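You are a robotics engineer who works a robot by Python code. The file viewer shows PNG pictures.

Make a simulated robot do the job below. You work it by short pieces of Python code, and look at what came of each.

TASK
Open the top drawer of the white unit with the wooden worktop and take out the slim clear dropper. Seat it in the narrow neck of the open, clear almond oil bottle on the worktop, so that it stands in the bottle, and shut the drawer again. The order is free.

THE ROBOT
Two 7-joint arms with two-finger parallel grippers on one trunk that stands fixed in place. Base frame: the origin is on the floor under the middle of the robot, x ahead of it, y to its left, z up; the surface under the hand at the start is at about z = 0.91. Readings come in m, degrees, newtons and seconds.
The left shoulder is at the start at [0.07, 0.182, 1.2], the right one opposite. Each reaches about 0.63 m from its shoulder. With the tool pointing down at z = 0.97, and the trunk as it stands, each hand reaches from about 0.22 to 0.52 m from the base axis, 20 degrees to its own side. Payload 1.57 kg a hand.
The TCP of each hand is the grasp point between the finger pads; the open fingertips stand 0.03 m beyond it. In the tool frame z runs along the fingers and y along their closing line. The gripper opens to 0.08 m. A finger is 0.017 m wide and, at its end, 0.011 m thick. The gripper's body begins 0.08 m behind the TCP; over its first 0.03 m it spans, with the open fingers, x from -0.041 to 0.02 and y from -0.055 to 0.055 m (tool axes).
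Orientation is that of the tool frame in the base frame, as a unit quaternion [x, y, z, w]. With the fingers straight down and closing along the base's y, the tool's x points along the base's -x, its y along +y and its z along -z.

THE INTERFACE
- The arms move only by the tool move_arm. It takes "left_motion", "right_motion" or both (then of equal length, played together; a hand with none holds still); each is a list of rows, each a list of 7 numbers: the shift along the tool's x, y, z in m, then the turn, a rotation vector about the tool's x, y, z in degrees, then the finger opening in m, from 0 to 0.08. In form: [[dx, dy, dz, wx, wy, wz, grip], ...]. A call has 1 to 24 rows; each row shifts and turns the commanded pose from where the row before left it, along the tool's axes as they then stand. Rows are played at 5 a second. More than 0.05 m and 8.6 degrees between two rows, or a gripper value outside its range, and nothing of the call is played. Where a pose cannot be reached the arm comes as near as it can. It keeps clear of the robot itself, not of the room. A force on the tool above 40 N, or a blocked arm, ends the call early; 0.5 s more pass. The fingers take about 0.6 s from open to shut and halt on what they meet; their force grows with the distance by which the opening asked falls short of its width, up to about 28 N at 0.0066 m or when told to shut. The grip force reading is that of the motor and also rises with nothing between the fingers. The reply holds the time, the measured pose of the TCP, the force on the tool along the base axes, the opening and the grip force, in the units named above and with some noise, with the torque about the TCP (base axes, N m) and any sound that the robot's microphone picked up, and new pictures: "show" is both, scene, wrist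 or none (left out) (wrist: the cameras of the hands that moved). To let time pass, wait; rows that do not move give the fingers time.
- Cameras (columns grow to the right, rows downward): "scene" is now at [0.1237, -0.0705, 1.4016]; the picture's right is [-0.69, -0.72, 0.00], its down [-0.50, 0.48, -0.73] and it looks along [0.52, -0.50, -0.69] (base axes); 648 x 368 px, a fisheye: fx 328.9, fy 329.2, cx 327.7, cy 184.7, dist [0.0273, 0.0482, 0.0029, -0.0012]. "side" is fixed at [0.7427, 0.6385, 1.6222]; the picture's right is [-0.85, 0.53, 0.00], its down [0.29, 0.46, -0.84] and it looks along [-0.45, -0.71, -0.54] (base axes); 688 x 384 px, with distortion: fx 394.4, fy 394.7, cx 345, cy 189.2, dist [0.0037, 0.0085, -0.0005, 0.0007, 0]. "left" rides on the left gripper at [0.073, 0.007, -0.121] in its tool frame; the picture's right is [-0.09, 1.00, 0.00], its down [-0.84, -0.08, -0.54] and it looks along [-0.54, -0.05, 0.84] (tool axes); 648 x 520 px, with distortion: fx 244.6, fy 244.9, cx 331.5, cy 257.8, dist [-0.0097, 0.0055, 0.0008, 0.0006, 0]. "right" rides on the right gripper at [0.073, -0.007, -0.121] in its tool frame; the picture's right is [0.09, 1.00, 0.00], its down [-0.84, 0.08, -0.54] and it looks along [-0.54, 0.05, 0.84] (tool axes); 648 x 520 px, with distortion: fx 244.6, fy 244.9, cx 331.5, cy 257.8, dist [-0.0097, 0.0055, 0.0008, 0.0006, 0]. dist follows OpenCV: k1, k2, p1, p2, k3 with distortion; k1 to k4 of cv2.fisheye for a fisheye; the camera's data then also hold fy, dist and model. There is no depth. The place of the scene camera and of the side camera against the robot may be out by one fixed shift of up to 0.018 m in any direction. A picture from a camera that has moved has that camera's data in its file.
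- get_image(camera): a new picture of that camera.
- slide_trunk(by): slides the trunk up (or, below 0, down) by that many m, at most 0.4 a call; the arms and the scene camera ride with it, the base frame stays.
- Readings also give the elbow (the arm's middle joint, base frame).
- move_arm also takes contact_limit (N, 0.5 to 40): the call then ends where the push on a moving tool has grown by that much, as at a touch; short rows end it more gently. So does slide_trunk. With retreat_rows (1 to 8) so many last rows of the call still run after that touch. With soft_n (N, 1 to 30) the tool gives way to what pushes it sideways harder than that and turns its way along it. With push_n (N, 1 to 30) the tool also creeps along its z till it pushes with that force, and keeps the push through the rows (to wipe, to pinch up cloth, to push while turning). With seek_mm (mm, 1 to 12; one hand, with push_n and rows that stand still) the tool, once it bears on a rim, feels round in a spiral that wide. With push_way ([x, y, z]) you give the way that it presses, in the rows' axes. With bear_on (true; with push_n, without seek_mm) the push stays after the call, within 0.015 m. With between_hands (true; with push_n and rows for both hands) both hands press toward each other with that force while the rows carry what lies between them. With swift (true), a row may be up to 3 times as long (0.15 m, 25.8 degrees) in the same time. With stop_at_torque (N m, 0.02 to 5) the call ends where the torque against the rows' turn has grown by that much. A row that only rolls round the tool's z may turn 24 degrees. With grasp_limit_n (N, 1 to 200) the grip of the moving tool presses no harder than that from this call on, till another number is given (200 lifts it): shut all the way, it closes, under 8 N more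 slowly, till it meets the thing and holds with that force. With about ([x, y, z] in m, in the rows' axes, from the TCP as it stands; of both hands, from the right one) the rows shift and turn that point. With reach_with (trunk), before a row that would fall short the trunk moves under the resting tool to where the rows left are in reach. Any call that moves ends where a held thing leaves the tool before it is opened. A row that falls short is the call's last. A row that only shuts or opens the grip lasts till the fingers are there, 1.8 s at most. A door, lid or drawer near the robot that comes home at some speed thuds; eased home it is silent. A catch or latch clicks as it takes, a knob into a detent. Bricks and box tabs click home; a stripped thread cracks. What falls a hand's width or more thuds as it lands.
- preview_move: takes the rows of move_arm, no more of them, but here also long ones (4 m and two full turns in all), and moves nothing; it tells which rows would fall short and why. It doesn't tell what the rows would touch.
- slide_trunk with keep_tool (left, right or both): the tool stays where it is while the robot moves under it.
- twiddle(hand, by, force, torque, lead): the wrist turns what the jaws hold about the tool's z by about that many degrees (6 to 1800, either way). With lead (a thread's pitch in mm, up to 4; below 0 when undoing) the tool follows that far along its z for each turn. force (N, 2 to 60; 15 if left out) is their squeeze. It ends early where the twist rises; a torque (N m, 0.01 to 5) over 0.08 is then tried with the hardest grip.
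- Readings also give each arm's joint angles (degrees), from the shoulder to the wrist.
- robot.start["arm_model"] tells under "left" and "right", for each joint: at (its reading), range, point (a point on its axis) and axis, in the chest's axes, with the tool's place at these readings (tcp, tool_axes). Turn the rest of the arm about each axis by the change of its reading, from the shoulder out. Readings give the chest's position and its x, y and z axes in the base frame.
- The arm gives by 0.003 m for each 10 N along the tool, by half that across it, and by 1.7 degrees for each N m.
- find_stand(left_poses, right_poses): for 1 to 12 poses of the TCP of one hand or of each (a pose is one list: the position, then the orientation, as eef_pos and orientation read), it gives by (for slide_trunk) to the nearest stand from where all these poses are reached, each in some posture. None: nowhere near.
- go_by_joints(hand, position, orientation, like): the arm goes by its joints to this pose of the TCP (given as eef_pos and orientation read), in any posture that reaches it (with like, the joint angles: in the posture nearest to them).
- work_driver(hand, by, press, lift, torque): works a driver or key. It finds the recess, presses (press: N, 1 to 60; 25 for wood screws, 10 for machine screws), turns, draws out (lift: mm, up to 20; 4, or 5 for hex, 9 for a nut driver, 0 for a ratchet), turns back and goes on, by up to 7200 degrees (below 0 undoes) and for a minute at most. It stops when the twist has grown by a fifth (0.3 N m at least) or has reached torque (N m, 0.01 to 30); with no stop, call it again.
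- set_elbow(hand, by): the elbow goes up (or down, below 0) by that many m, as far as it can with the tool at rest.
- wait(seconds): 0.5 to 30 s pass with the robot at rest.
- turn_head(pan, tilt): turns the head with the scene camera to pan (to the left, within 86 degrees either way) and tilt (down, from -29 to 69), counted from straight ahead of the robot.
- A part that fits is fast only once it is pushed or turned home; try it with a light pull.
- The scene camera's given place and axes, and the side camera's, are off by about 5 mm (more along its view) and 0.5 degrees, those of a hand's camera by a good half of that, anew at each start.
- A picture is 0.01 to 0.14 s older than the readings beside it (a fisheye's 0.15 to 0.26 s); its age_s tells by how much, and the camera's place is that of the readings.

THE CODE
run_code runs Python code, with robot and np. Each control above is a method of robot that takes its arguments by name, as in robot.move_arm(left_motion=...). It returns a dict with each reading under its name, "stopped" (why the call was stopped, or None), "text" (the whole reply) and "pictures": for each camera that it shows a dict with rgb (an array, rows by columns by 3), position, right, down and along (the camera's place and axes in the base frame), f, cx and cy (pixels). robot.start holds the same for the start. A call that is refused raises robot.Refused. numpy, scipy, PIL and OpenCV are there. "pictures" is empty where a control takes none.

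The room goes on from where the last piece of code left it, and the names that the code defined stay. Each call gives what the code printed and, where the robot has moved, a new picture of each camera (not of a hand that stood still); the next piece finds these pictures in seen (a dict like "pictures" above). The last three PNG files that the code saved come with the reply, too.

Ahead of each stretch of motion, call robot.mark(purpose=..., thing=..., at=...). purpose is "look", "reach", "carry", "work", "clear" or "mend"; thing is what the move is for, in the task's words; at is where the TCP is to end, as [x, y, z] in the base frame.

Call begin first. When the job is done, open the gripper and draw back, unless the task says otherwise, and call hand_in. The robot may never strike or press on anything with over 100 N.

Request:
begin()

```text
The code runs in /workdir/runs/start0.
t: 0.0
left_eef_pos: [0.3293, -0.0228, 1.2358]
left_orientation: [0.0, 1.0, 0.0, 0.0]
left_wrist_force: [-1.1, 0.2, 0.1]
left_wrist_torque: [0.01, -0.02, 0.03]
left_finger_gap: 0.08
left_gripper_force: 0.1
left_joint angles: [134.9, -10.0, -92.4, 40.8, -51.0, 115.1, -121.1]
left_elbow: [0.2221, 0.1204, 1.3463]
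right_eef_pos: [0.1399, -0.3787, 1.2353]
right_orientation: [0.0, 1.0, -0.001, -0.001]
right_wrist_force: [0.1, 0.8, 0.3]
right_wrist_torque: [-0.03, 0.01, -0.01]
right_finger_gap: 0.0799
right_gripper_force: 0.0
right_joint angles: [134.9, 2.3, 55.9, 93.1, 39.8, 109.5, 61.0]
right_elbow: [0.2166, -0.2098, 1.3622]
trunk travel left (down, up): [-0.837, 0.103]
chest position: [0.0015, -0.0018, 1.2009]
chest axes: [[1.0, -0.0002, -0.0019], [0.0002, 1.0, 0.0017], [0.0019, -0.0017, 1.0]]
head pan, tilt: [-43.8, 43.2]
at 0 s; pictures: scene, right, left, side
```

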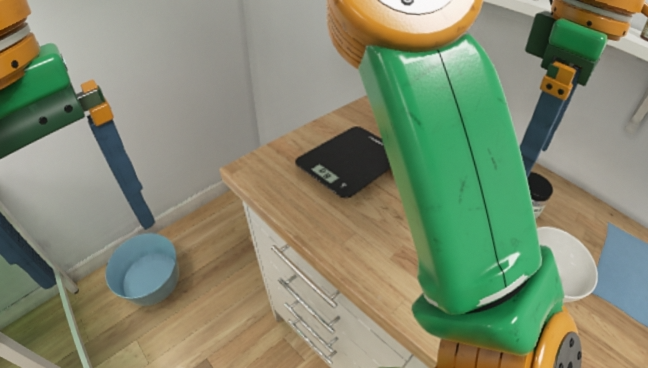

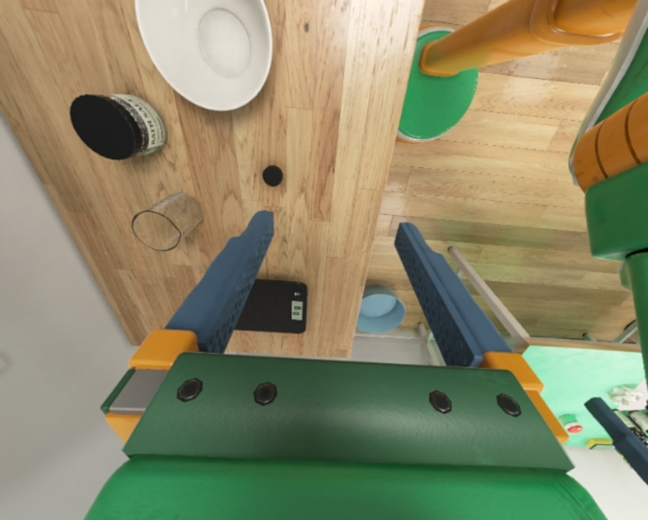

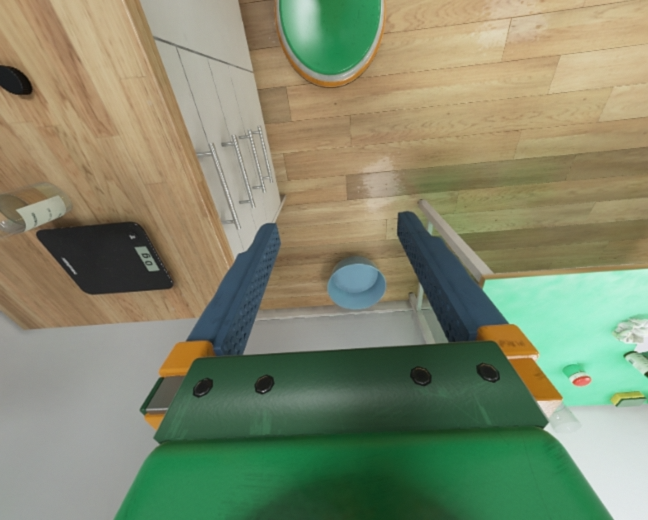

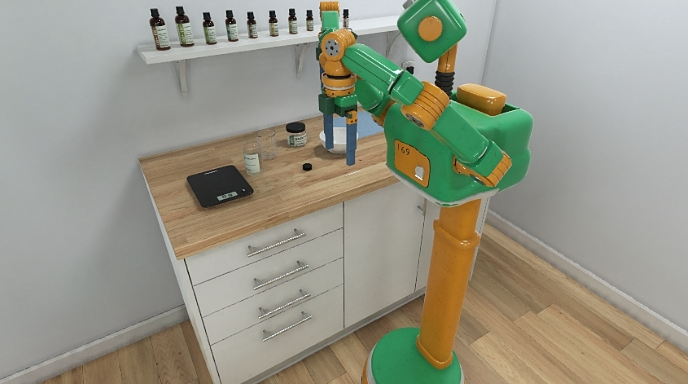

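```python
import cv2, json
from PIL import Image
from scipy.spatial.transform import Rotation as Rot
S=robot.start
print(S.keys())
for k,v in S['pictures'].items():
    print(k,{a:(b if a!='rgb' else b.shape) for a,b in v.items()})
print(json.dumps(S['arm_model'],default=lambda x:np.array(x).tolist()))
def crop(p,x0,y0,x1,y1,s,name):
    im=Image.fromarray(p['rgb'][y0:y1,x0:x1]).resize(((x1-x0)*s,(y1-y0)*s),Image.BICUBIC); im.save(name)
crop(S['pictures']['side'],130,100,400,384,4,'a.png')
crop(S['pictures']['left'],0,40,320,340,4,'b.png')
crop(S['pictures']['right'],50,60,370,360,4,'c.png')
```

```text
dict_keys(['stopped', 'text', 't', 'left_eef_pos', 'left_orientation', 'left_wrist_force', 'left_wrist_torque', 'left_finger_gap', 'left_gripper_force', 'left_joint angles', 'left_elbow', 'right_eef_pos', 'right_orientation', 'right_wrist_force', 'right_wrist_torque', 'right_finger_gap', 'right_gripper_force', 'right_joint angles', 'right_elbow', 'trunk travel left (down, up)', 'chest position', 'chest axes', 'head pan, tilt', 'pictures', 'arm_model'])
scene {'position': array([ 0.1237, -0.0705,  1.4016]), 'right': array([-6.926e-01, -7.213e-01,  1.000e-04]), 'down': array([-0.4951,  0.4752, -0.7273]), 'along': array([ 0.5246, -0.5038, -0.6863]), 'f': 328.9, 'cx': 327.7, 'cy': 184.7, 'fy': 329.2, 'dist': array([ 0.0273,  0.0482,  0.0029, -0.0012]), 'model': 'fisheye', 'age_s': 0.23, 'rgb': (368, 648, 3)}
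right {'position': array([ 0.0679, -0.3869,  1.3561]), 'right': array([-0.0919,  0.9957,  0.0012]), 'down': array([0.8378, 0.0767, 0.5405]), 'along': array([ 0.5381,  0.0507, -0.8413]), 'f': 244.6, 'cx': 331.5, 'cy': 257.8, 'fy': 244.9, 'dist': array([-0.0097,  0.0055,  0.0008,  0.0006,  0.    ]), 'model': 'radial', 'age_s': 0.014, 'rgb': (520, 648, 3)}
left {'position': array([ 0.2574, -0.0151,  1.3584]), 'right': array([9.050e-02, 9.959e-01, 3.000e-04]), 'down': array([ 0.8367, -0.0762,  0.5423]), 'along': array([ 0.5401, -0.0488, -0.8402]), 'f': 244.6, 'cx': 331.5, 'cy': 257.8, 'fy': 244.9, 'dist': array([-0.0097,  0.0055,  0.0008,  0.0006,  0.    ]), 'model': 'radial', 'age_s': 0.042, 'rgb': (520, 648, 3)}
side {'position': array([0.7427, 0.6385, 1.6222]), 'right': array([-0.8463,  0.5327,  0.    ]), 'down': array([ 0.2877,  0.4571, -0.8416]), 'along': array([-0.4483, -0.7123, -0.5401]), 'f': 394.4, 'cx': 345.0, 'cy': 189.2, 'fy': 394.7, 'dist': array([ 0.0037,  0.0085, -0.0005,  0.0007,  0.    ]), 'model': 'radial', 'age_s': 0.059, 'rgb': (384, 688, 3)}
{"left": {"at": [134.85, -9.98, -92.42, 40.84, -51.04, 115.09, -121.12], "range": [[-66.0, 170.0], [-23.0, 147.0], [-147.0, 147.0], [2.0, 144.0], [-164.0, 164.0], [-115.0, 115.0], [-172.0, 172.0]], "point": [[0.0677, 0.1318, -0.0003], [0.0677, 0.184, -0.0004], [0.1134, 0.1727, 0.0452], [0.2178, 0.1244, 0.1483], [0.2597, 0.0886, 0.1887], [0.3237, -0.0175, 0.2474], [0.3239, -0.0176, 0.1924]], "axis": [[0.0, -1.0, 0.0017], [-0.7066, 0.0012, 0.7076], [-0.6969, 0.1721, -0.6962], [0.7112, 0.0405, -0.7019], [-0.4667, 0.7739, -0.4282], [0.856, 0.517, 0.0013], [-0.0035, 0.0033, 1.0]], "slides": [false, false, false, false, false, false, false], "tcp": [0.3244, -0.0182, 0.0374], "tool_axes": [[-1.0, -0.0001, -0.0035], [-0.0001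, 1.0, -0.0033], [0.0035, -0.0033, -1.0]]}, "right": {"at": [134.9, 2.31, 55.88, 93.09, 39.82, 109.54, 60.98], "range": [[-66.0, 170.0], [-23.0, 147.0], [-147.0, 147.0], [2.0, 144.0], [-164.0, 164.0], [-115.0, 115.0], [-172.0, 172.0]], "point": [[0.0677, -0.1278, 0.0001], [0.0677, -0.1801, 0.0002], [0.114, -0.1826, 0.0465], [0.2126, -0.2071, 0.163], [0.1983, -0.2621, 0.2009], [0.1356, -0.375, 0.2469], [0.1357, -0.3751, 0.1919]], "axis": [[0.0, -1.0, 0.0017], [0.7072, -0.0012, -0.707], [0.7064, -0.0392, 0.7067], [0.5695, -0.5615, -0.6004], [-0.4578, -0.8233, 0.3356], [0.8746, -0.4848, 0.0037], [0.0026, -0.0029, -1.0]], "slides": [false, false, false, false, false, false, false], "tcp": [0.1361, -0.3756, 0.0369], "tool_axes": [[-1.0, -0.0003, -0.0026], [-0.0003, 1.0, -0.0029], [0.0026, -0.0029, -1.0]]}}
at 0 s; pictures: a.png, b.png, c.png
```

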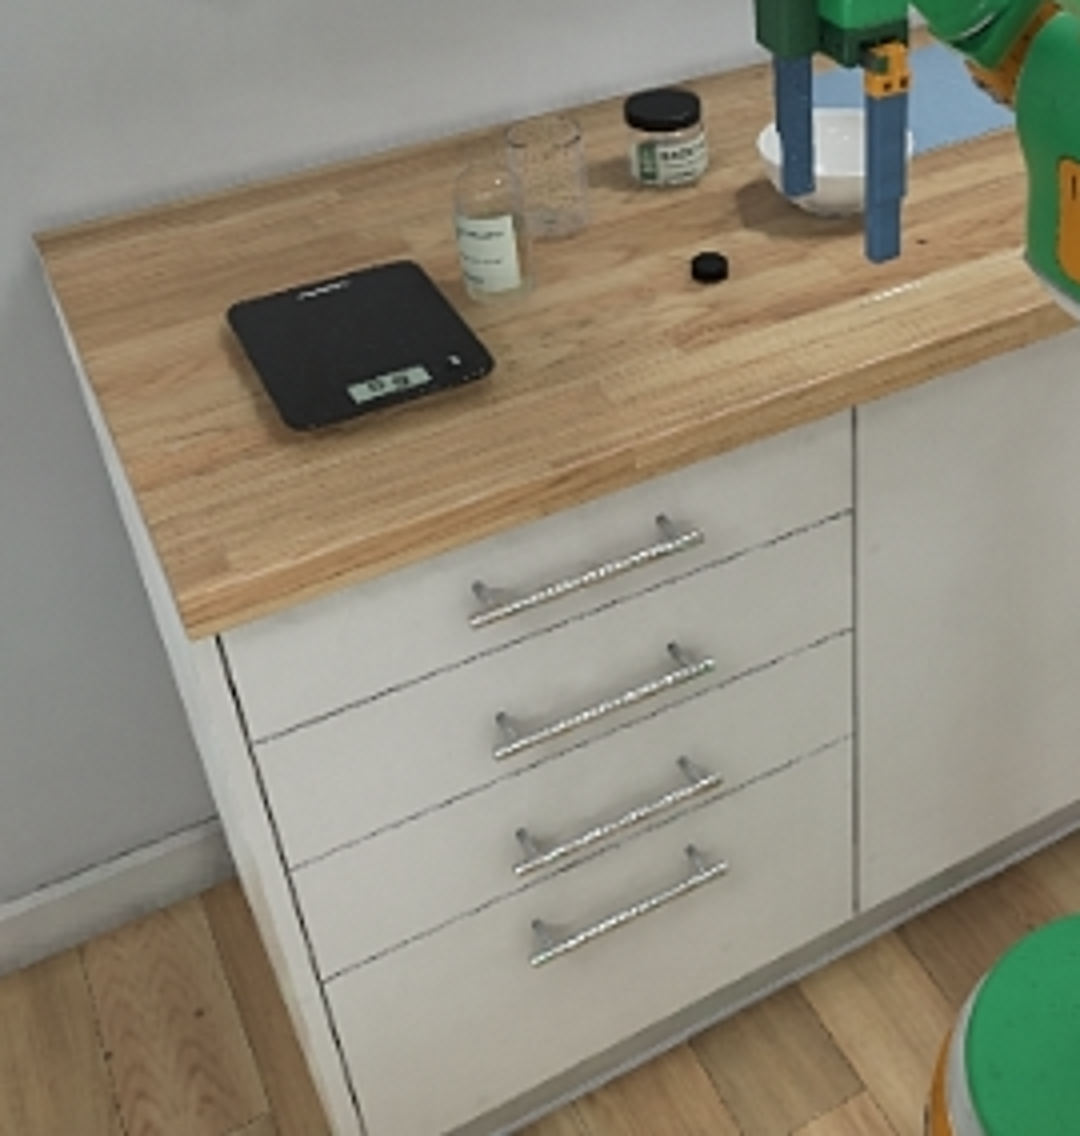

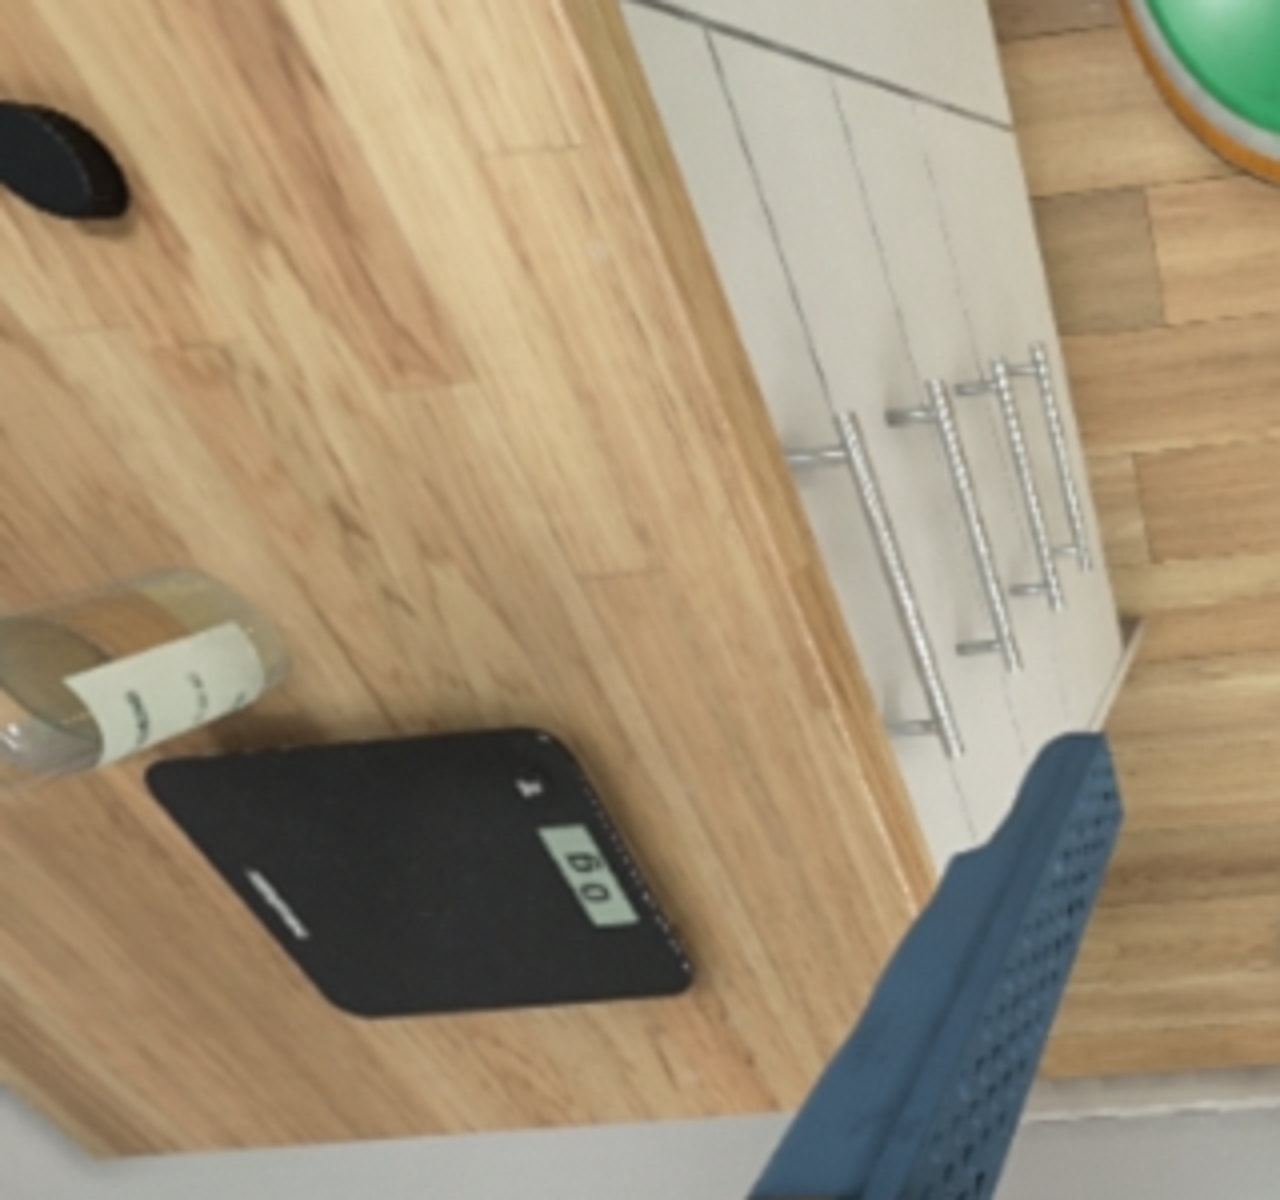

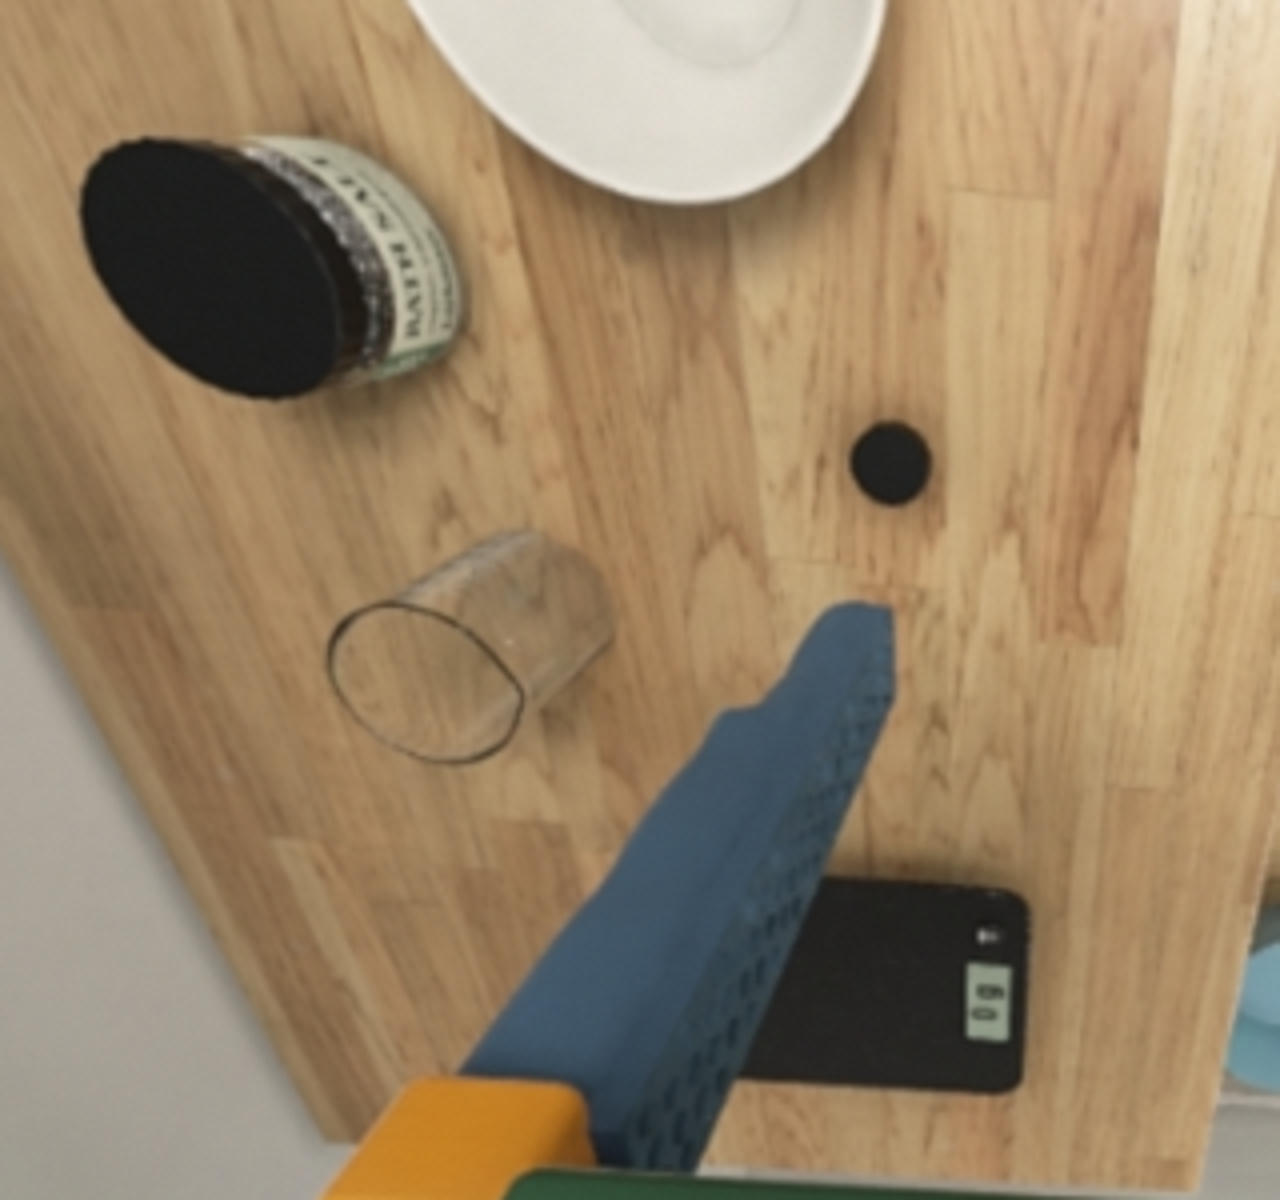

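```python
def Kof(p): return np.array([[p['f'],0,p['cx']],[0,p.get('fy',p['f']),p['cy']],[0,0,1.]])
def Rof(p): return np.stack([p['right'],p['down'],p['along']],1)
def ray(p,u,v):
    pt=np.array([[[u,v]]],float)
    if p.get('model')=='fisheye':
        n=cv2.fisheye.undistortPoints(pt,Kof(p),np.array(p['dist'],float).reshape(4,1))[0,0]
    else:
        n=cv2.undistortPoints(pt,Kof(p),np.array(p['dist'],float))[0,0]
    d=Rof(p)@np.array([n[0],n[1],1.]); return np.array(p['position'],float),d/np.linalg.norm(d)
def proj(p,X):
    X=np.atleast_2d(np.array(X,float)); c=(X-p['position'])@Rof(p)
    if p.get('model')=='fisheye':
        uv=cv2.fisheye.projectPoints(c.reshape(-1,1,3),np.zeros(3),np.zeros(3),Kof(p),np.array(p['dist'],float).reshape(4,1))[0]
    else:
        uv=cv2.projectPoints(c.reshape(-1,1,3),np.zeros(3),np.zeros(3),Kof(p),np.array(p['dist'],float))[0]
    return uv.reshape(-1,2)
def onz(p,u,v,z):
    o,d=ray(p,u,v); return o+d*(z-o[2])/d[2]
def onax(p,u,v,ax,val):
    o,d=ray(p,u,v); return o+d*(val-o[ax])/d[ax]
def tri(*obs):
    A=np.zeros((3,3));b=np.zeros(3);rs=[]
    for p,u,v in obs:
        o,d=ray(p,u,v);M=np.eye(3)-np.outer(d,d);A+=M;b+=M@o;rs.append((o,M))
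    X=np.linalg.solve(A,b); return X.round(4),[round(float(np.linalg.norm(M@(X-o))),4) for o,M in rs]
np.set_printoptions(precision=4,suppress=True,linewidth=150)
P=S['pictures'];L0,R0,SD0,SC0=P['left'],P['right'],P['side'],P['scene']
def c2(u,v,x0,y0,s): return (x0+(u+.5)/s-.5,y0+(v+.5)/s-.5)
sd=lambda u,v:(SD0,*c2(u,v,130,100,4)); lf=lambda u,v:(L0,*c2(u,v,0,40,4)); rt=lambda u,v:(R0,*c2(u,v,50,60,4))
print('handle far end',tri(sd(471,623),lf(955,755)),tri(lf(955,755),(SC0,272.5,247.5)))
print('handle near end',tri(sd(703,536),lf(843,412)),tri(lf(843,412),(SC0,335,305)))
print('cap',tri(sd(709,264),rt(890,463)),tri(rt(890,463),lf(30,155)))
print('scale T',tri(sd(455,360),rt(990,936),lf(530,788)),tri(rt(990,936),lf(530,788)))
print('worktop far back corner',tri(sd(33,237),rt(330,1140),lf(100,1160)),tri(rt(330,1140),lf(100,1160)))
print('worktop front corner',tri(sd(183,610),rt(1197,1188),(SC0,220,169)))
print('bottle base',onz(*sd(497,288),0.91),onz(*lf(210,640),0.91))
print('glass base',onz(*sd(552,218),0.91),onz(*rt(540,595),0.91))
for uv in [(555,5),(700,330),(905,890)]: print(onz(*lf(*uv),0.91))
for uv in [(420,10),(385,190),(350,350)]: print(onz(R0,*uv,0.91))
print('post roots',tri(sd(478,587),lf(890,727)),tri(sd(661,521),lf(790,460)))
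crop(SC0,200,110,460,368,4,'a.png')
crop(SD0,225,110,325,190,12,'b.png')
```

```text
handle far end (array([ 0.5109, -0.2781,  0.802 ]), [0.006, 0.006]) (array([ 0.4953, -0.2634,  0.8334]), [0.005, 0.005])
handle near end (array([ 0.3122, -0.278 ,  0.8021]), [0.0062, 0.0062]) (array([ 0.3071, -0.2624,  0.8394]), [0.0065, 0.0065])
cap (array([ 0.1913, -0.4834,  0.9228]), [0.007, 0.007]) (array([ 0.188 , -0.4807,  0.9177]), [0.0013, 0.0013])
scale T (array([ 0.448 , -0.4326,  0.9317]), [0.0077, 0.0043, 0.0036]) (array([ 0.4473, -0.4311,  0.9276]), [0.0007, 0.0007])
worktop far back corner (array([ 0.7037, -0.9005,  0.9051]), [0.0039, 0.0021, 0.003]) (array([ 0.7087, -0.9057,  0.8993]), [0.0003, 0.0003])
worktop front corner (array([ 0.7021, -0.2786,  0.9111]), [0.0008, 0.0078, 0.0084])
bottle base [ 0.3665 -0.574   0.91  ] [ 0.3662 -0.5576  0.91  ]
glass base [ 0.2716 -0.6738  0.91  ] [ 0.2664 -0.6519  0.91  ]
[ 0.1634 -0.2766  0.91  ]
[ 0.2633 -0.2698  0.91  ]
[ 0.5357 -0.2748  0.91  ]
[-0.0437 -0.2798  0.91  ]
[ 0.1965 -0.2755  0.91  ]
[ 0.6602 -0.2786  0.91  ]
post roots (array([ 0.4904, -0.3153,  0.7999]), [0.0075, 0.0075]) (array([ 0.3323, -0.3156,  0.8005]), [0.006, 0.006])
at 0 s; pictures: a.png, b.png
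```

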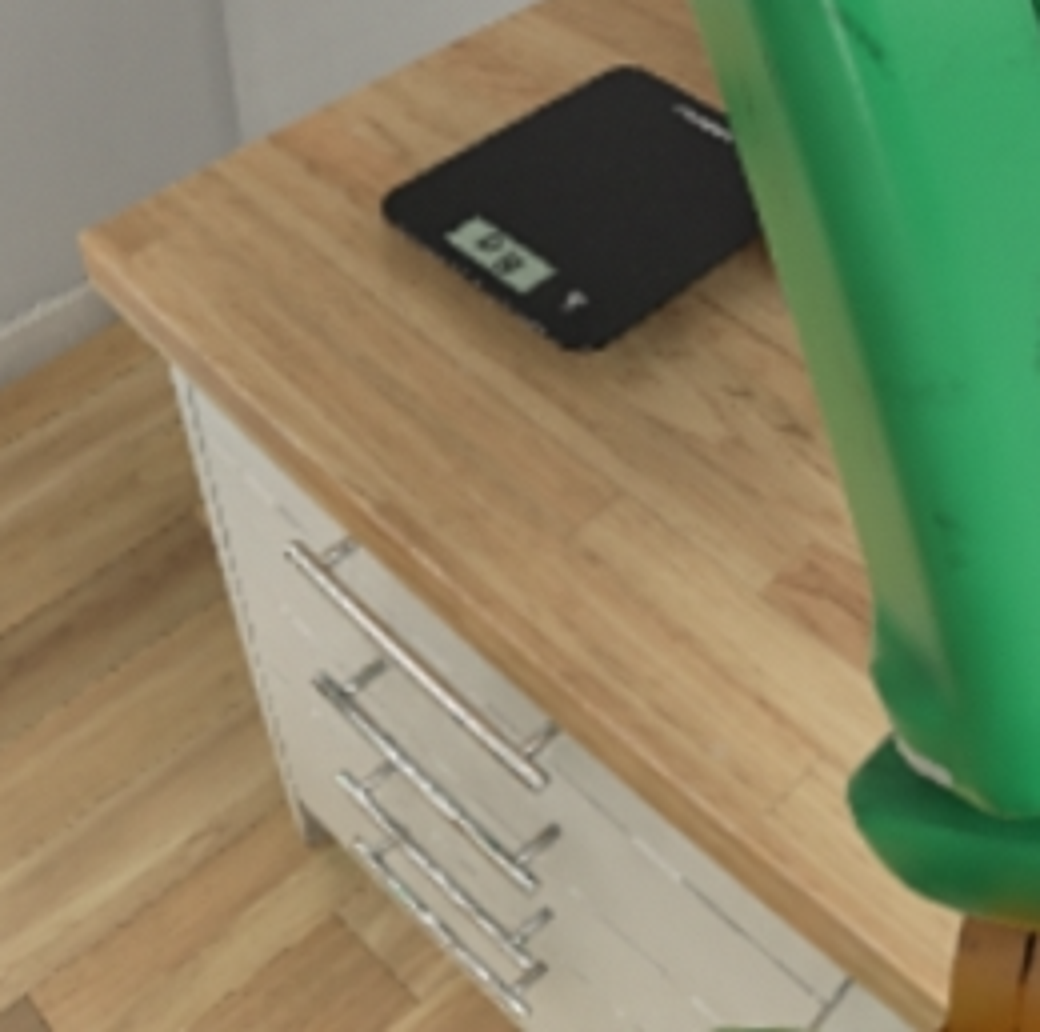

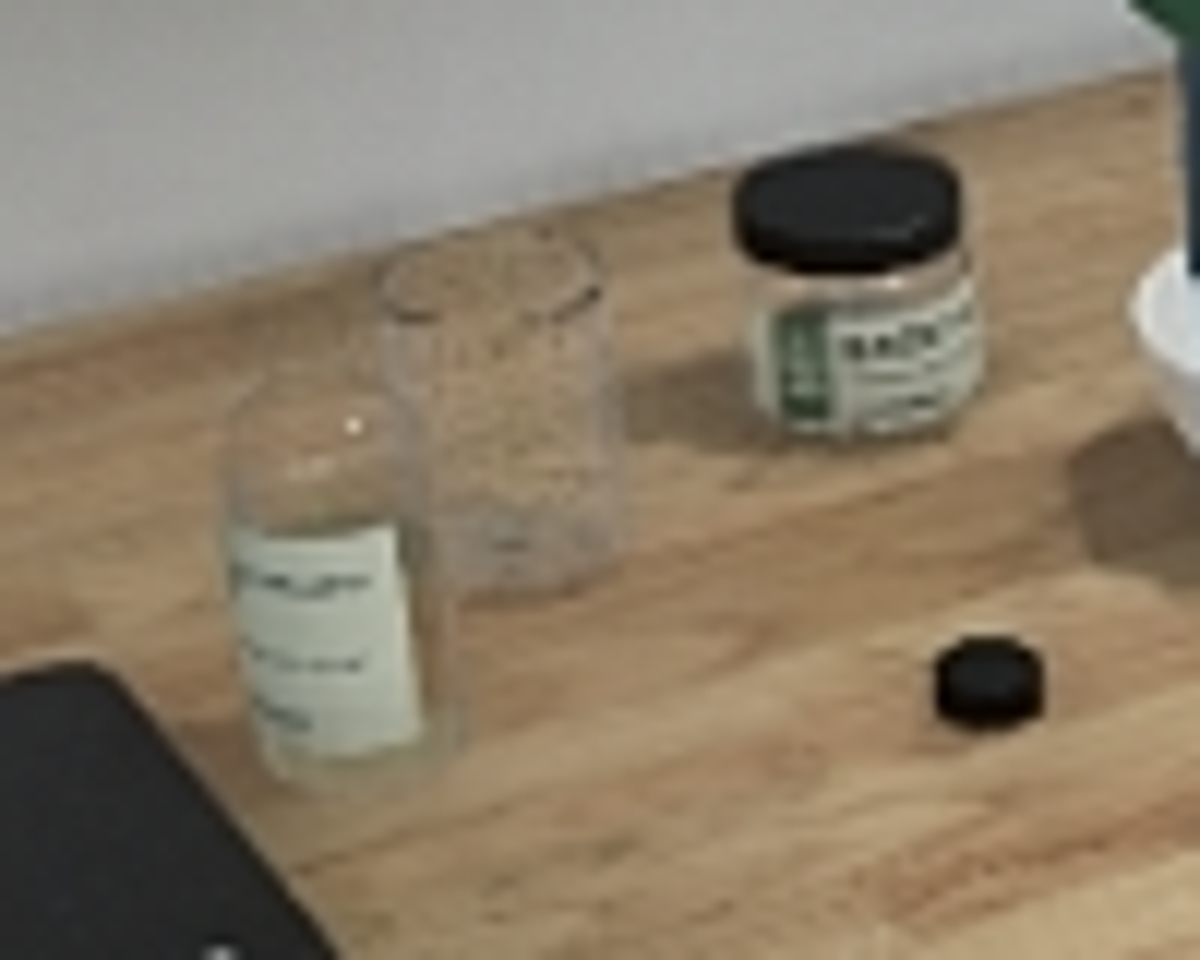

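```python
from scipy.optimize import least_squares
sc=lambda u,v:(SC0,*c2(u,v,200,110,4))
pts={
'hfar':[sd(471,623),lf(955,755),sc(290,547)],
'hnear':[sd(703,536),lf(843,412),sc(543,783)],
'h2far':[sd(495,755),lf(1013,668),sc(318,680)],
'h2near':[sd(714,663),lf(934,380),sc(535,885)],
'h3far':[sd(515,871),lf(1058,608),sc(339,776)],
'h3near':[sd(720,778),lf(998,360),sc(533,965)],
'h4far':[sd(531,963),lf(1088,570),sc(357,843)],
'h4near':[sd(726,865),lf(1037,345),sc(527,1012)],
'cap':[sd(709,264),rt(890,463),lf(28,155)],
'T':[sd(455,360),rt(990,936),lf(530,788),sc(573,301)],
'disp':[sd(389,385),rt(988,1002),lf(588,876),sc(501,254)],
'back':[sd(33,237),rt(330,1140),lf(100,1160)],
'front':[sd(178,603),rt(1197,1188),sc(80,235)],
'rootfar':[sd(478,587),lf(890,727),sc(352,543)],
'seam':[sd(855,510),lf(706,25),sc(825,1002)],
'logo':[sd(323,290),lf(277,905),sc(708,124)],
}
names=list(pts); cams=[L0,R0,SD0,SC0]
def adj(p,d):
    q=dict(p);Rm=Rot.from_rotvec(d[3:]).as_matrix()@Rof(p)
    q['position']=p['position']+d[:3];q['right'],q['down'],q['along']=Rm.T;return q
def ci(p): return [i for i,c in enumerate(cams) if c is p][0]
def res(x):
    D=x[:24].reshape(4,6);X=x[24:].reshape(-1,3);cs=[adj(c,d) for c,d in zip(cams,D)];r=[]
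    for n,Xi in zip(names,X):
        for p,u,v in pts[n]: r+=list((proj(cs[ci(p)],Xi)[0]-[u,v])/0.6)
    for i in range(4):
        r+=list(D[i,:3]/(0.002 if i<2 else 0.012));r+=list(D[i,3:]/np.radians(0.25 if i<2 else 0.45))
    return np.array(r)
x0=np.r_[np.zeros(24),np.concatenate([tri(*pts[n])[0] for n in names])]
so=least_squares(res,x0,loss='soft_l1',x_scale=0.01)
D=so.x[:24].reshape(4,6);print(np.c_[D[:,:3],np.degrees(D[:,3:])])
for n,X in zip(names,so.x[24:].reshape(-1,3)): print(n,X)
print(np.round(so.fun,1))
SD1=adj(SD0,D[2])
for s in(1,-1): print(proj(SD1,[0.3293,-0.0228+s*0.045,1.2058]),proj(SD0,[0.3293,-0.0228+s*0.045,1.2058]))
crop(SD0,300,0,560,260,4,'a.png')
```

```text
[[-0.0005 -0.0002  0.0005 -0.0119 -0.006  -0.2097]
 [ 0.001  -0.0002 -0.0003  0.0888 -0.0465  0.0206]
 [-0.0087  0.013  -0.0007  0.0086  0.0168  0.1313]
 [-0.0099  0.0091 -0.0051 -0.3576  0.3357 -0.1972]]
hfar [ 0.5061 -0.2752  0.7996]
hnear [ 0.307  -0.2762  0.7981]
h2far [ 0.5046 -0.2758  0.6548]
h2near [ 0.307  -0.2755  0.6582]
h3far [ 0.5048 -0.2755  0.5132]
h3near [ 0.3068 -0.2765  0.512 ]
h4far [ 0.5052 -0.2769  0.3867]
h4near [ 0.3073 -0.2755  0.3945]
cap [ 0.1874 -0.4789  0.9215]
T [ 0.4441 -0.4296  0.9316]
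disp [ 0.4989 -0.4304  0.928 ]
back [ 0.6984 -0.8953  0.9065]
front [ 0.6966 -0.2771  0.9082]
rootfar [ 0.4836 -0.3056  0.8017]
seam [ 0.1378 -0.3118  0.7308]
logo [ 0.5005 -0.6077  0.927 ]
[-0.1 -0.1  0.3  0.   0.2  0.  -0.2 -0.1 -0.3  0.2 -0.2  0.5  0.4  0.   1.   0.3  0.8 -0.4 -1.  -0.5 -0.1  0.3  0.   1.2  0.6  0.1  0.5  0.7  0.6
 -0.2 -0.2  0.2 -0.5 -0.8 -0.7 -0.2  0.3  0.2 -0.2 -0.1 -0.1 -0.3 -0.2 -0.1 -0.2  0.  -0.1  0.3  0.6  0.1 -0.2  0.3  0.1 -0.1 -0.1  0.6  0.2 -0.1
 -0.3 -0.3 -0.2 -0.4 -0.2 -0.2  0.1 -0.5 -0.1 -0.  -0.3 -0.2 -0.5 -0.6  0.2 -0.1 -0.1 -0.3 -0.2 -0.3 -0.4  0.5 -0.1  1.2  2.6  0.4  2.6  0.5  2.2
 -1.6 -0.2 -0.  -0.3  0.2 -0.1  0.4 -0.1  0.3 -0.3 -0.5 -0.5 -0.2 -0.2 -0.1  0.2 -0.  -0.  -0.8  0.5 -0.1 -0.2  0.4 -0.2  0.1 -0.7  1.1 -0.1  0.
  0.   0.3 -0.8  0.8 -0.4 -0.8  0.7 -0.4]
[[349.093  164.1484]] [[355.0141 165.8629]]
[[328.2943 148.1859]] [[333.6078 149.7194]]
at 0 s; pictures: a.png
```

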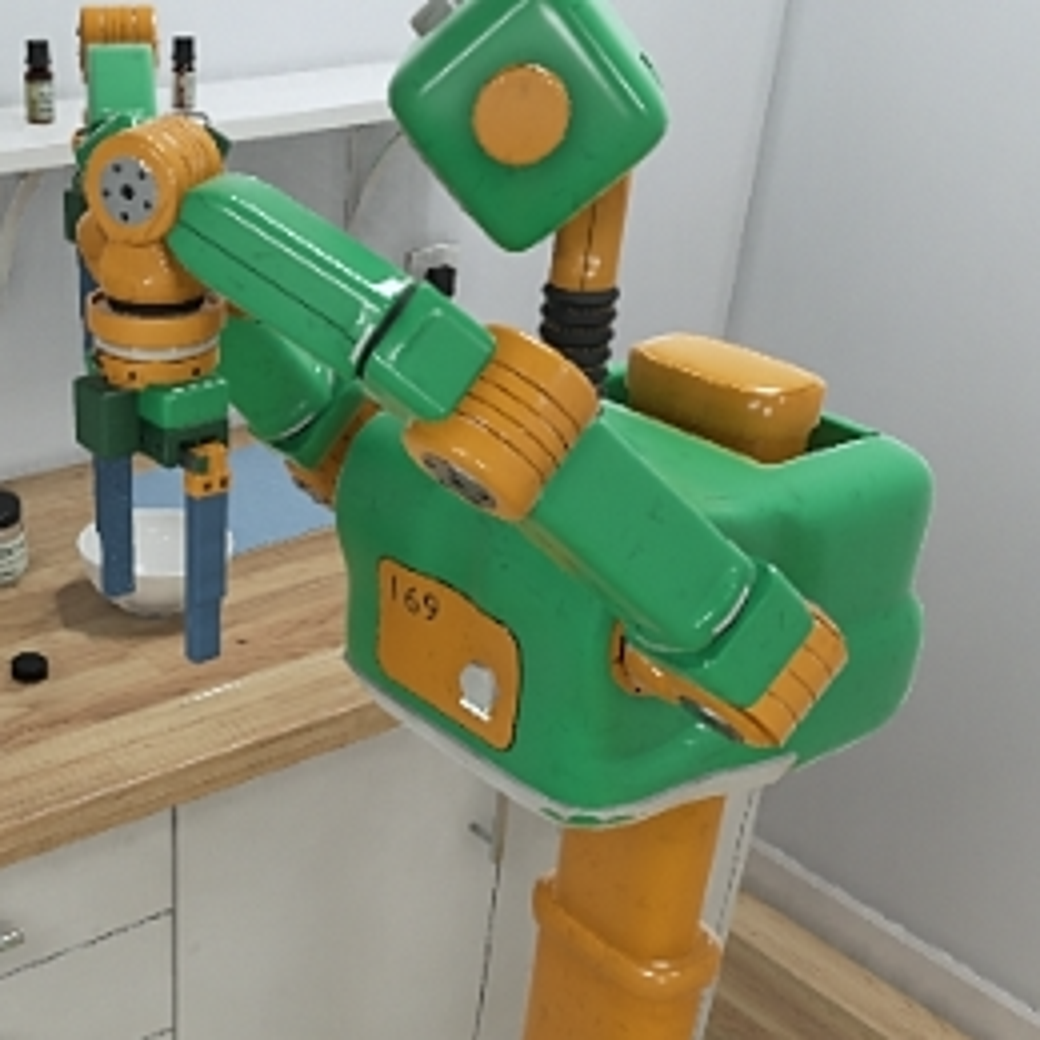

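```python
AM=S['arm_model']; last=S
def fk(h,q,chest=None):
    m=AM[h];Rm=np.eye(3);t=np.zeros(3);pts=[]
    for i in range(7):
        p=np.array(m['point'][i]);a=np.array(m['axis'][i]);a=a/np.linalg.norm(a)
        pts.append(Rm@p+t)
        Ri=cv2.Rodrigues(a*np.radians(q[i]-m['at'][i]))[0]
        t=Rm@(p-Ri@p)+t;Rm=Rm@Ri
    c=np.array(last['chest position']) if chest is None else np.array([0.0015,-0.0018,chest])
    A=np.array(last['chest axes']).T
    return A@(Rm@np.array(m['tcp'])+t)+c, A@Rm@np.array(m['tool_axes']).T, np.array(pts)@A.T+c
print(fk('left',S['left_joint angles'])[:2],fk('right',S['right_joint angles'])[:2])
def ik(h,p,Rm,q0,chest=None,w=1e-5):
    rg=np.array(AM[h]['range']);q0=np.clip(q0,rg[:,0]+.01,rg[:,1]-.01)
    def f(q):
        a,b,_=fk(h,q,chest);return np.r_[a-p,0.2*Rot.from_matrix(b@Rm.T).as_rotvec(),w*(q-q0)]
    s=least_squares(f,q0,bounds=(rg[:,0],rg[:,1]),max_nfev=60)
    return s.x,np.linalg.norm(s.fun[:6])
def rx(a): return Rot.from_euler('x',a,degrees=True).as_matrix()
def ry(a): return Rot.from_euler('y',a,degrees=True).as_matrix()
def rz(a): return Rot.from_euler('z',a,degrees=True).as_matrix()
DOWN=np.diag([-1.,1,-1])
def quat(Rm): return Rot.from_matrix(Rm).as_quat().tolist()
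def pose(h,r=None):
    r=r or last;return np.array(r[h+'_eef_pos']),Rot.from_quat(r[h+'_orientation']).as_matrix()
for tilt,yaw in[(30,0),(30,15),(25,20),(30,25),(20,15)]:
    Rh=rx(-(90-tilt))@DOWN@ry(-yaw)
    print(tilt,yaw,Rh[:,2],robot.find_stand(left_poses=[[0.385,y,0.804]+quat(Rh) for y in(-0.268,-0.15,0.03)]))
    for ch in(1.04,1.08):
        q=np.array(S['left_joint angles']);p0=np.array(S['left_eef_pos'])+[0,0,ch-1.2009]
        rv=Rot.from_matrix(DOWN.T@Rh).as_rotvec()
        for s in np.linspace(0.1,1,10):
            q,e=ik('left',p0+s*(np.array([0.36,-0.2,0.83])-p0),DOWN@Rot.from_rotvec(rv*s).as_matrix(),q,ch)
        for y in(-0.268,-0.15,-0.05,0.05):
            q,e=ik('left',np.array([0.385,y,0.804]),Rh,q,ch);print('  ',ch,y,q.round(0),round(e,4),fk('left',q,ch)[2][3])
```

```text
(array([ 0.3258, -0.0203,  1.2379]), array([[-1.    ,  0.    ,  0.0018],
       [ 0.0001,  1.    , -0.0023],
       [-0.0018, -0.0023, -1.    ]])) (array([ 0.1375, -0.3775,  1.2369]), array([[-1.    ,  0.0001,  0.0002],
       [ 0.0001,  1.    , -0.0014],
       [-0.0002, -0.0014, -1.    ]]))
30 0 [ 0.    -0.866 -0.5  ] {'stopped': None, 'text': 'by: None', 'by': None, 'pictures': {}}
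   1.04 -0.268 [  67.  -23.  -90.   32.  -54.   32. -158.] 0.015 [0.2458 0.0762 0.9637]
   1.04 -0.15 [  69.    9.  -93.   68.  -55.   31. -153.] 0.0 [0.2737 0.1934 0.9607]
   1.04 -0.05 [  67.   31.  -88.   82.  -51.   38. -161.] 0.0 [0.2517 0.2756 0.9613]
   1.04 0.05 [  57.   47.  -74.   83.  -50.   55. -172.] 0.0 [0.2116 0.3264 0.9554]
   1.08 -0.268 [  60.  -23.  -90.   29.  -54.   30. -165.] 0.0254 [0.2363 0.0762 0.9847]
   1.08 -0.15 [  62.    5.  -90.   58.  -53.   33. -164.] 0.0 [0.2624 0.1791 0.9755]
   1.08 -0.05 [  60.   27.  -86.   74.  -50.   39. -170.] 0.0 [0.246  0.2627 0.9775]
   1.08 0.05 [  37.   35.  -45.   74.  -72.   68. -172.] 0.0 [0.1947 0.2952 0.9395]
30 15 [ 0.2588 -0.8365 -0.483 ] {'stopped': None, 'text': 'by: -0.3', 'by': -0.3, 'pictures': {}}
   1.04 -0.268 [  65.  -20.  -95.   48. -105.   17. -104.] 0.0 [0.2477 0.0859 0.9558]
   1.04 -0.15 [  61.   14.  -87.   88. -123.   24.  -94.] 0.0 [0.2592 0.2134 0.9342]
   1.04 -0.05 [  60.   38.  -87.  102.  -99.   20. -118.] 0.0 [0.2319 0.2977 0.9482]
   1.04 0.05 [  45.   55.  -67.  103.  -68.   33. -157.] 0.0 [0.1758 0.3501 0.9468]
   1.08 -0.268 [  56.  -23.  -90.   38.  -93.   15. -129.] 0.005 [0.2288 0.0762 0.9725]
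   1.08 -0.15 [  81.    4. -127.   80.  -56.  -11. -132.] 0.0 [0.2832 0.1778 1.0311]
   1.08 -0.05 [  89.   21. -140.   94.  -87.  -21. -105.] 0.0 [0.2786 0.2454 1.0607]
   1.08 0.05 [  93.   39. -147.   95. -124.  -29.  -79.] 0.0 [0.2483 0.3089 1.0711]
25 20 [ 0.342  -0.8517 -0.3971] {'stopped': None, 'text': 'by: -0.3', 'by': -0.3, 'pictures': {}}
   1.04 -0.268 [  65.  -18. -101.   53. -155.   11.  -49.] 0.0 [0.2485 0.0927 0.95  ]
   1.04 -0.15 [  63.   15.  -97.   91. -162.   16.  -50.] 0.0 [0.2614 0.2179 0.9398]
   1.04 -0.05 [  67.   38. -102.  105. -161.    6.  -51.] 0.0 [0.2376 0.3009 0.9639]
   1.04 0.05 [  77.   57. -115.  105. -164.  -14.  -50.] 0.0 [0.2004 0.3538 1.0007]
   1.08 -0.268 [  53.  -23.  -92.   38. -109.    5. -113.] 0.0005 [0.2214 0.0763 0.9623]
   1.08 -0.15 [  42.   12.  -76.   82. -131.   19. -105.] 0.0 [0.2183 0.2052 0.9203]
   1.08 -0.05 [  42.   35.  -76.   96.  -99.   15. -133.] 0.0 [0.2006 0.2892 0.9402]
   1.08 0.05 [  24.   48.  -49.   96.  -68.   32. -171.] 0.0 [0.1465 0.3321 0.9393]
30 25 [ 0.4226 -0.7849 -0.4532] {'stopped': None, 'text': 'by: -0.3', 'by': -0.3, 'pictures': {}}
   1.04 -0.268 [  62.  -20.  -95.   57. -159.   24.  -54.] 0.0 [0.2424 0.0873 0.9438]
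   1.04 -0.15 [  61.   14.  -93.   96. -163.   30.  -53.] 0.0 [0.2582 0.2114 0.932 ]
   1.04 -0.05 [  63.   38.  -96.  111. -162.   20.  -55.] 0.0 [0.2337 0.2998 0.9543]
   1.04 0.05 [  76.   59. -112.  113. -162.   -1.  -54.] 0.0 [0.1936 0.3585 0.9992]
   1.08 -0.268 [  51.  -23.  -90.   45. -161.   16.  -65.] 0.0014 [0.2195 0.0762 0.9598]
   1.08 -0.15 [  48.   12.  -86.   87. -163.   25.  -67.] 0.0 [0.2332 0.2043 0.9355]
   1.08 -0.05 [  51.   36.  -89.  103. -159.   16.  -67.] 0.0 [0.2174 0.2915 0.9602]
   1.08 0.05 [  62.   56. -104.  105. -159.   -4.  -64.] 0.0 [0.1916 0.3499 1.0085]
20 15 [ 0.2588 -0.9077 -0.3304] {'stopped': None, 'text': 'by: -0.3', 'by': -0.3, 'pictures': {}}
   1.04 -0.268 [  48.  -19.  -71.   46.  -98.   18. -141.] 0.0 [0.2227 0.0898 0.9128]
   1.04 -0.15 [  41.   13.  -67.   85. -107.   25. -128.] 0.0 [0.2192 0.21   0.8819]
   1.04 -0.05 [  33.   32.  -55.   97.  -87.   32. -148.] 0.0 [0.186  0.2825 0.8833]
   1.04 0.05 [  23.   45.  -38.   96.  -66.   46. -169.] 0.0 [0.1485 0.3271 0.8952]
   1.08 -0.268 [  57.  -23. -105.   33. -164.  -11.  -42.] 0.006 [0.2269 0.077  0.9691]
   1.08 -0.15 [  58.   12. -100.   74. -164.   -4.  -51.] 0.0 [0.2517 0.2062 0.96  ]
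   1.08 -0.05 [  60.   34. -103.   87. -164.  -14.  -52.] 0.0 [0.2355 0.2848 0.9797]
   1.08 0.05 [  66.   49. -112.   86. -164.  -32.  -52.] 0.0 [0.2109 0.3338 1.0081]
at 0 s; pictures: scene, side
```

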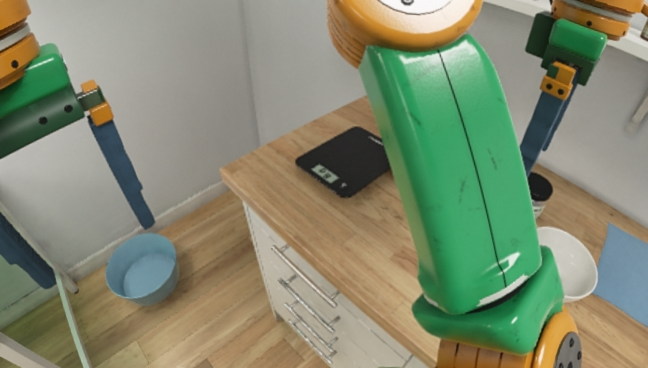

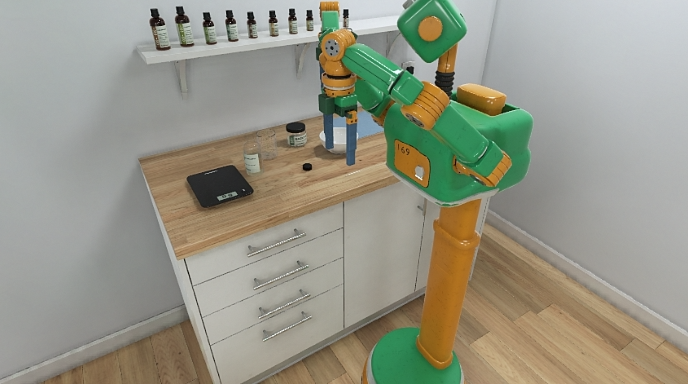

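```python
for x in(0.355,0.375):
  for tilt,yaw in[(30,10),(30,20),(30,30),(20,10),(20,20),(20,30),(10,15),(10,25),(40,20)]:
    Rh=rx(-(90-tilt))@DOWN@ry(-yaw)
    c=np.array([x,-0.2755,0.80])-0.014*Rh[:,2]
    print(x,tilt,yaw,[robot.find_stand(left_poses=[(c+[0,dy,0]).tolist()+quat(Rh)])['by'] for dy in(0,0.1,0.28)])
def rowto(p0,R0_,p1,R1,g):
    return list(R0_.T@(np.array(p1)-p0))+list(Rot.from_matrix(R0_.T@R1).as_rotvec(degrees=True))+[g]
p,Rm=pose('left');Rh=rx(-65)@DOWN@ry(-20)
for dz in(0.12,0.18):
    r=robot.preview_move(left_motion=[rowto(p,Rm,[0.33,-0.19,0.84+dz],Rh,0.04),rowto(np.array([0.33,-0.19,0.84+dz]),Rh,[0.36,-0.263,0.806+dz],Rh,0.04),rowto(np.zeros(3),Rh,[0,0.28,0],Rh,0.04)])
    print(r)
```

```text
0.355 30 10 [-0.3, -0.2, -0.1]
0.355 30 20 [-0.3, -0.1, -0.1]
0.355 30 30 [-0.3, -0.2, -0.1]
0.355 20 10 [-0.3, -0.2, -0.1]
0.355 20 20 [-0.3, -0.2, -0.1]
0.355 20 30 [-0.3, -0.1, -0.1]
0.355 10 15 [-0.3, -0.2, -0.2]
0.355 10 25 [-0.4, -0.2, -0.1]
0.355 40 20 [-0.3, -0.1, 0.0]
0.375 30 10 [-0.3, -0.2, -0.1]
0.375 30 20 [-0.3, -0.2, -0.1]
0.375 30 30 [-0.3, -0.1, -0.1]
0.375 20 10 [-0.3, -0.2, -0.2]
0.375 20 20 [-0.3, -0.2, -0.1]
0.375 20 30 [-0.3, -0.2, -0.1]
0.375 10 15 [-0.3, -0.2, -0.2]
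0.375 10 25 [-0.3, -0.2, -0.1]
0.375 40 20 [-0.3, -0.2, -0.1]
{'stopped': None, 'text': 'every row is in reach', 'every row is in reach': '', 'pictures': {}}
{'stopped': None, 'text': 'every row is in reach', 'every row is in reach': '', 'pictures': {}}
at 0 s; pictures: scene, side
```

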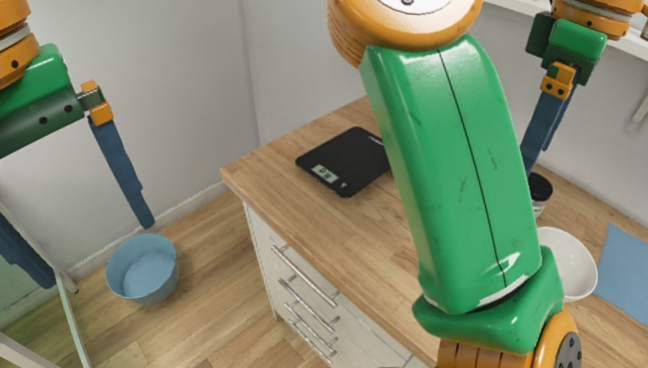

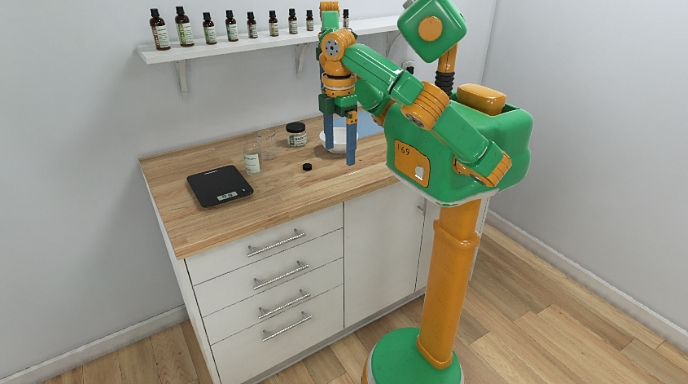

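```python
from scipy.spatial.transform import Slerp
from scipy.ndimage import gaussian_filter1d
G={'left':0.08,'right':0.08}
def plan(h,wps,v=0.035,w=7.5,n=None,start=None,smooth=0.06,ease=True):
    p0,R0_=start or pose(h)
    Ps=[p0]+[np.array(a[0],float) for a in wps];Rs=[R0_]+[a[1] for a in wps];gs=[G[h]]+[a[2] for a in wps]
    d=[max(np.linalg.norm(Ps[i+1]-Ps[i])/v,np.degrees(Rot.from_matrix(Rs[i].T@Rs[i+1]).magnitude())/w,1e-3) for i in range(len(wps))]
    T=np.r_[0,np.cumsum(d)];ts=np.linspace(0,T[-1],401)
    PP=np.stack([np.interp(ts,T,np.array(Ps)[:,k]) for k in range(3)],1)
    if len(wps)>1 and smooth:
        E=np.r_[2*PP[0]-PP[:0:-1],PP,2*PP[-1]-PP[-2::-1]];PP=gaussian_filter1d(E,400*smooth,axis=0)[400:801]
    n=n or int(np.ceil(T[-1]+(1.4 if ease else 0)))
    sp=np.ones(n)
    if ease and n>=4: sp[[0,-1]]=0.45;sp[[1,-2]]=0.85
    tt=np.minimum(np.cumsum(sp)/sp.sum()*T[-1],T[-1]);sl=Slerp(T,Rot.from_matrix(np.array(Rs)))
    rows=[];pp,Rp=p0,R0_;path=[]
    for t in tt:
        p=np.array([np.interp(t,ts,PP[:,k]) for k in range(3)]);Rn=sl(t).as_matrix()
        rows.append([float(x) for x in rowto(pp,Rp,p,Rn,float(np.interp(t,T,gs)))]);pp,Rp=p,Rn;path.append((p,Rn))
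    plan.path=path
    return rows
def rep(r,hs=('left','right')):
    global last
    last=r
    ks=[l for l in r['text'].split('\n') if not any(l.startswith(o+'_') for o in('left','right') if o not in hs) and not l.startswith('chest axes')]
    print('\n'.join(ks))
def run(h,rows,**kw):
    for i in range(0,len(rows),24):
        r=robot.move_arm(**{h+'_motion':rows[i:i+24]},**kw);G[h]=rows[i:i+24][-1][6]
        if r['stopped']: break
    rep(r,(h,));return r
Rh=rx(-65)@DOWN@ry(-20)
H=np.array([0.37,-0.2755,0.80])
pre=H-0.085*Rh[:,2]
robot.mark(purpose='reach',thing='top drawer handle',at=(H-0.012*Rh[:,2]).tolist())
rep(robot.slide_trunk(by=-0.14))
rows=plan('left',[(pre,Rh,0.045)]);print(len(rows),pre)
pv=robot.preview_move(left_motion=rows);print(pv['text'])
if 'every row' in pv['text']: r=run('left',rows)
```

```text
t: 2.3
left_eef_pos: [0.3289, -0.0201, 1.0958]
left_orientation: [0.0, 1.0, 0.0, -0.001]
left_wrist_force: [-0.2, -0.2, -0.6]
left_wrist_torque: [0.0, -0.02, -0.01]
left_finger_gap: 0.08
left_gripper_force: 0.2
left_joint angles: [135.0, -10.1, -92.9, 40.4, -50.7, 115.2, -121.5]
left_elbow: [0.221, 0.1198, 1.2056]
right_eef_pos: [0.1409, -0.3788, 1.0952]
right_orientation: [0.0, 1.0, 0.0, -0.001]
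right_wrist_force: [0.0, 0.1, -0.6]
right_wrist_torque: [0.0, 0.0, 0.01]
right_finger_gap: 0.0799
right_gripper_force: 0.1
right_joint angles: [135.2, 2.3, 56.1, 92.7, 39.7, 109.6, 61.3]
right_elbow: [0.2139, -0.2086, 1.2236]
trunk travel left (down, up): [-0.697, 0.243]
chest position: [0.002, -0.0013, 1.0582]
head pan, tilt: [-43.8, 43.2]
11 [ 0.3409 -0.2031  0.8338]
every row is in reach
t: 5.7
left_eef_pos: [0.3402, -0.2054, 0.8342]
left_orientation: [-0.094, 0.83, -0.53, 0.147]
left_wrist_force: [0.2, 0.0, 0.4]
left_wrist_torque: [-0.02, 0.03, 0.0]
left_finger_gap: 0.044
left_gripper_force: 0.0
left_joint angles: [49.6, 4.5, -85.6, 94.2, -164.4, 32.0, -61.5]
left_elbow: [0.2408, 0.177, 0.9226]
left joints allow a turn about the tool's z of: [110.0, -100.0]
trunk travel left (down, up): [-0.697, 0.243]
chest position: [0.0015, -0.0017, 1.0614]
head pan, tilt: [-43.8, 43.2]
at 6 s; pictures: scene, right, left, side
```

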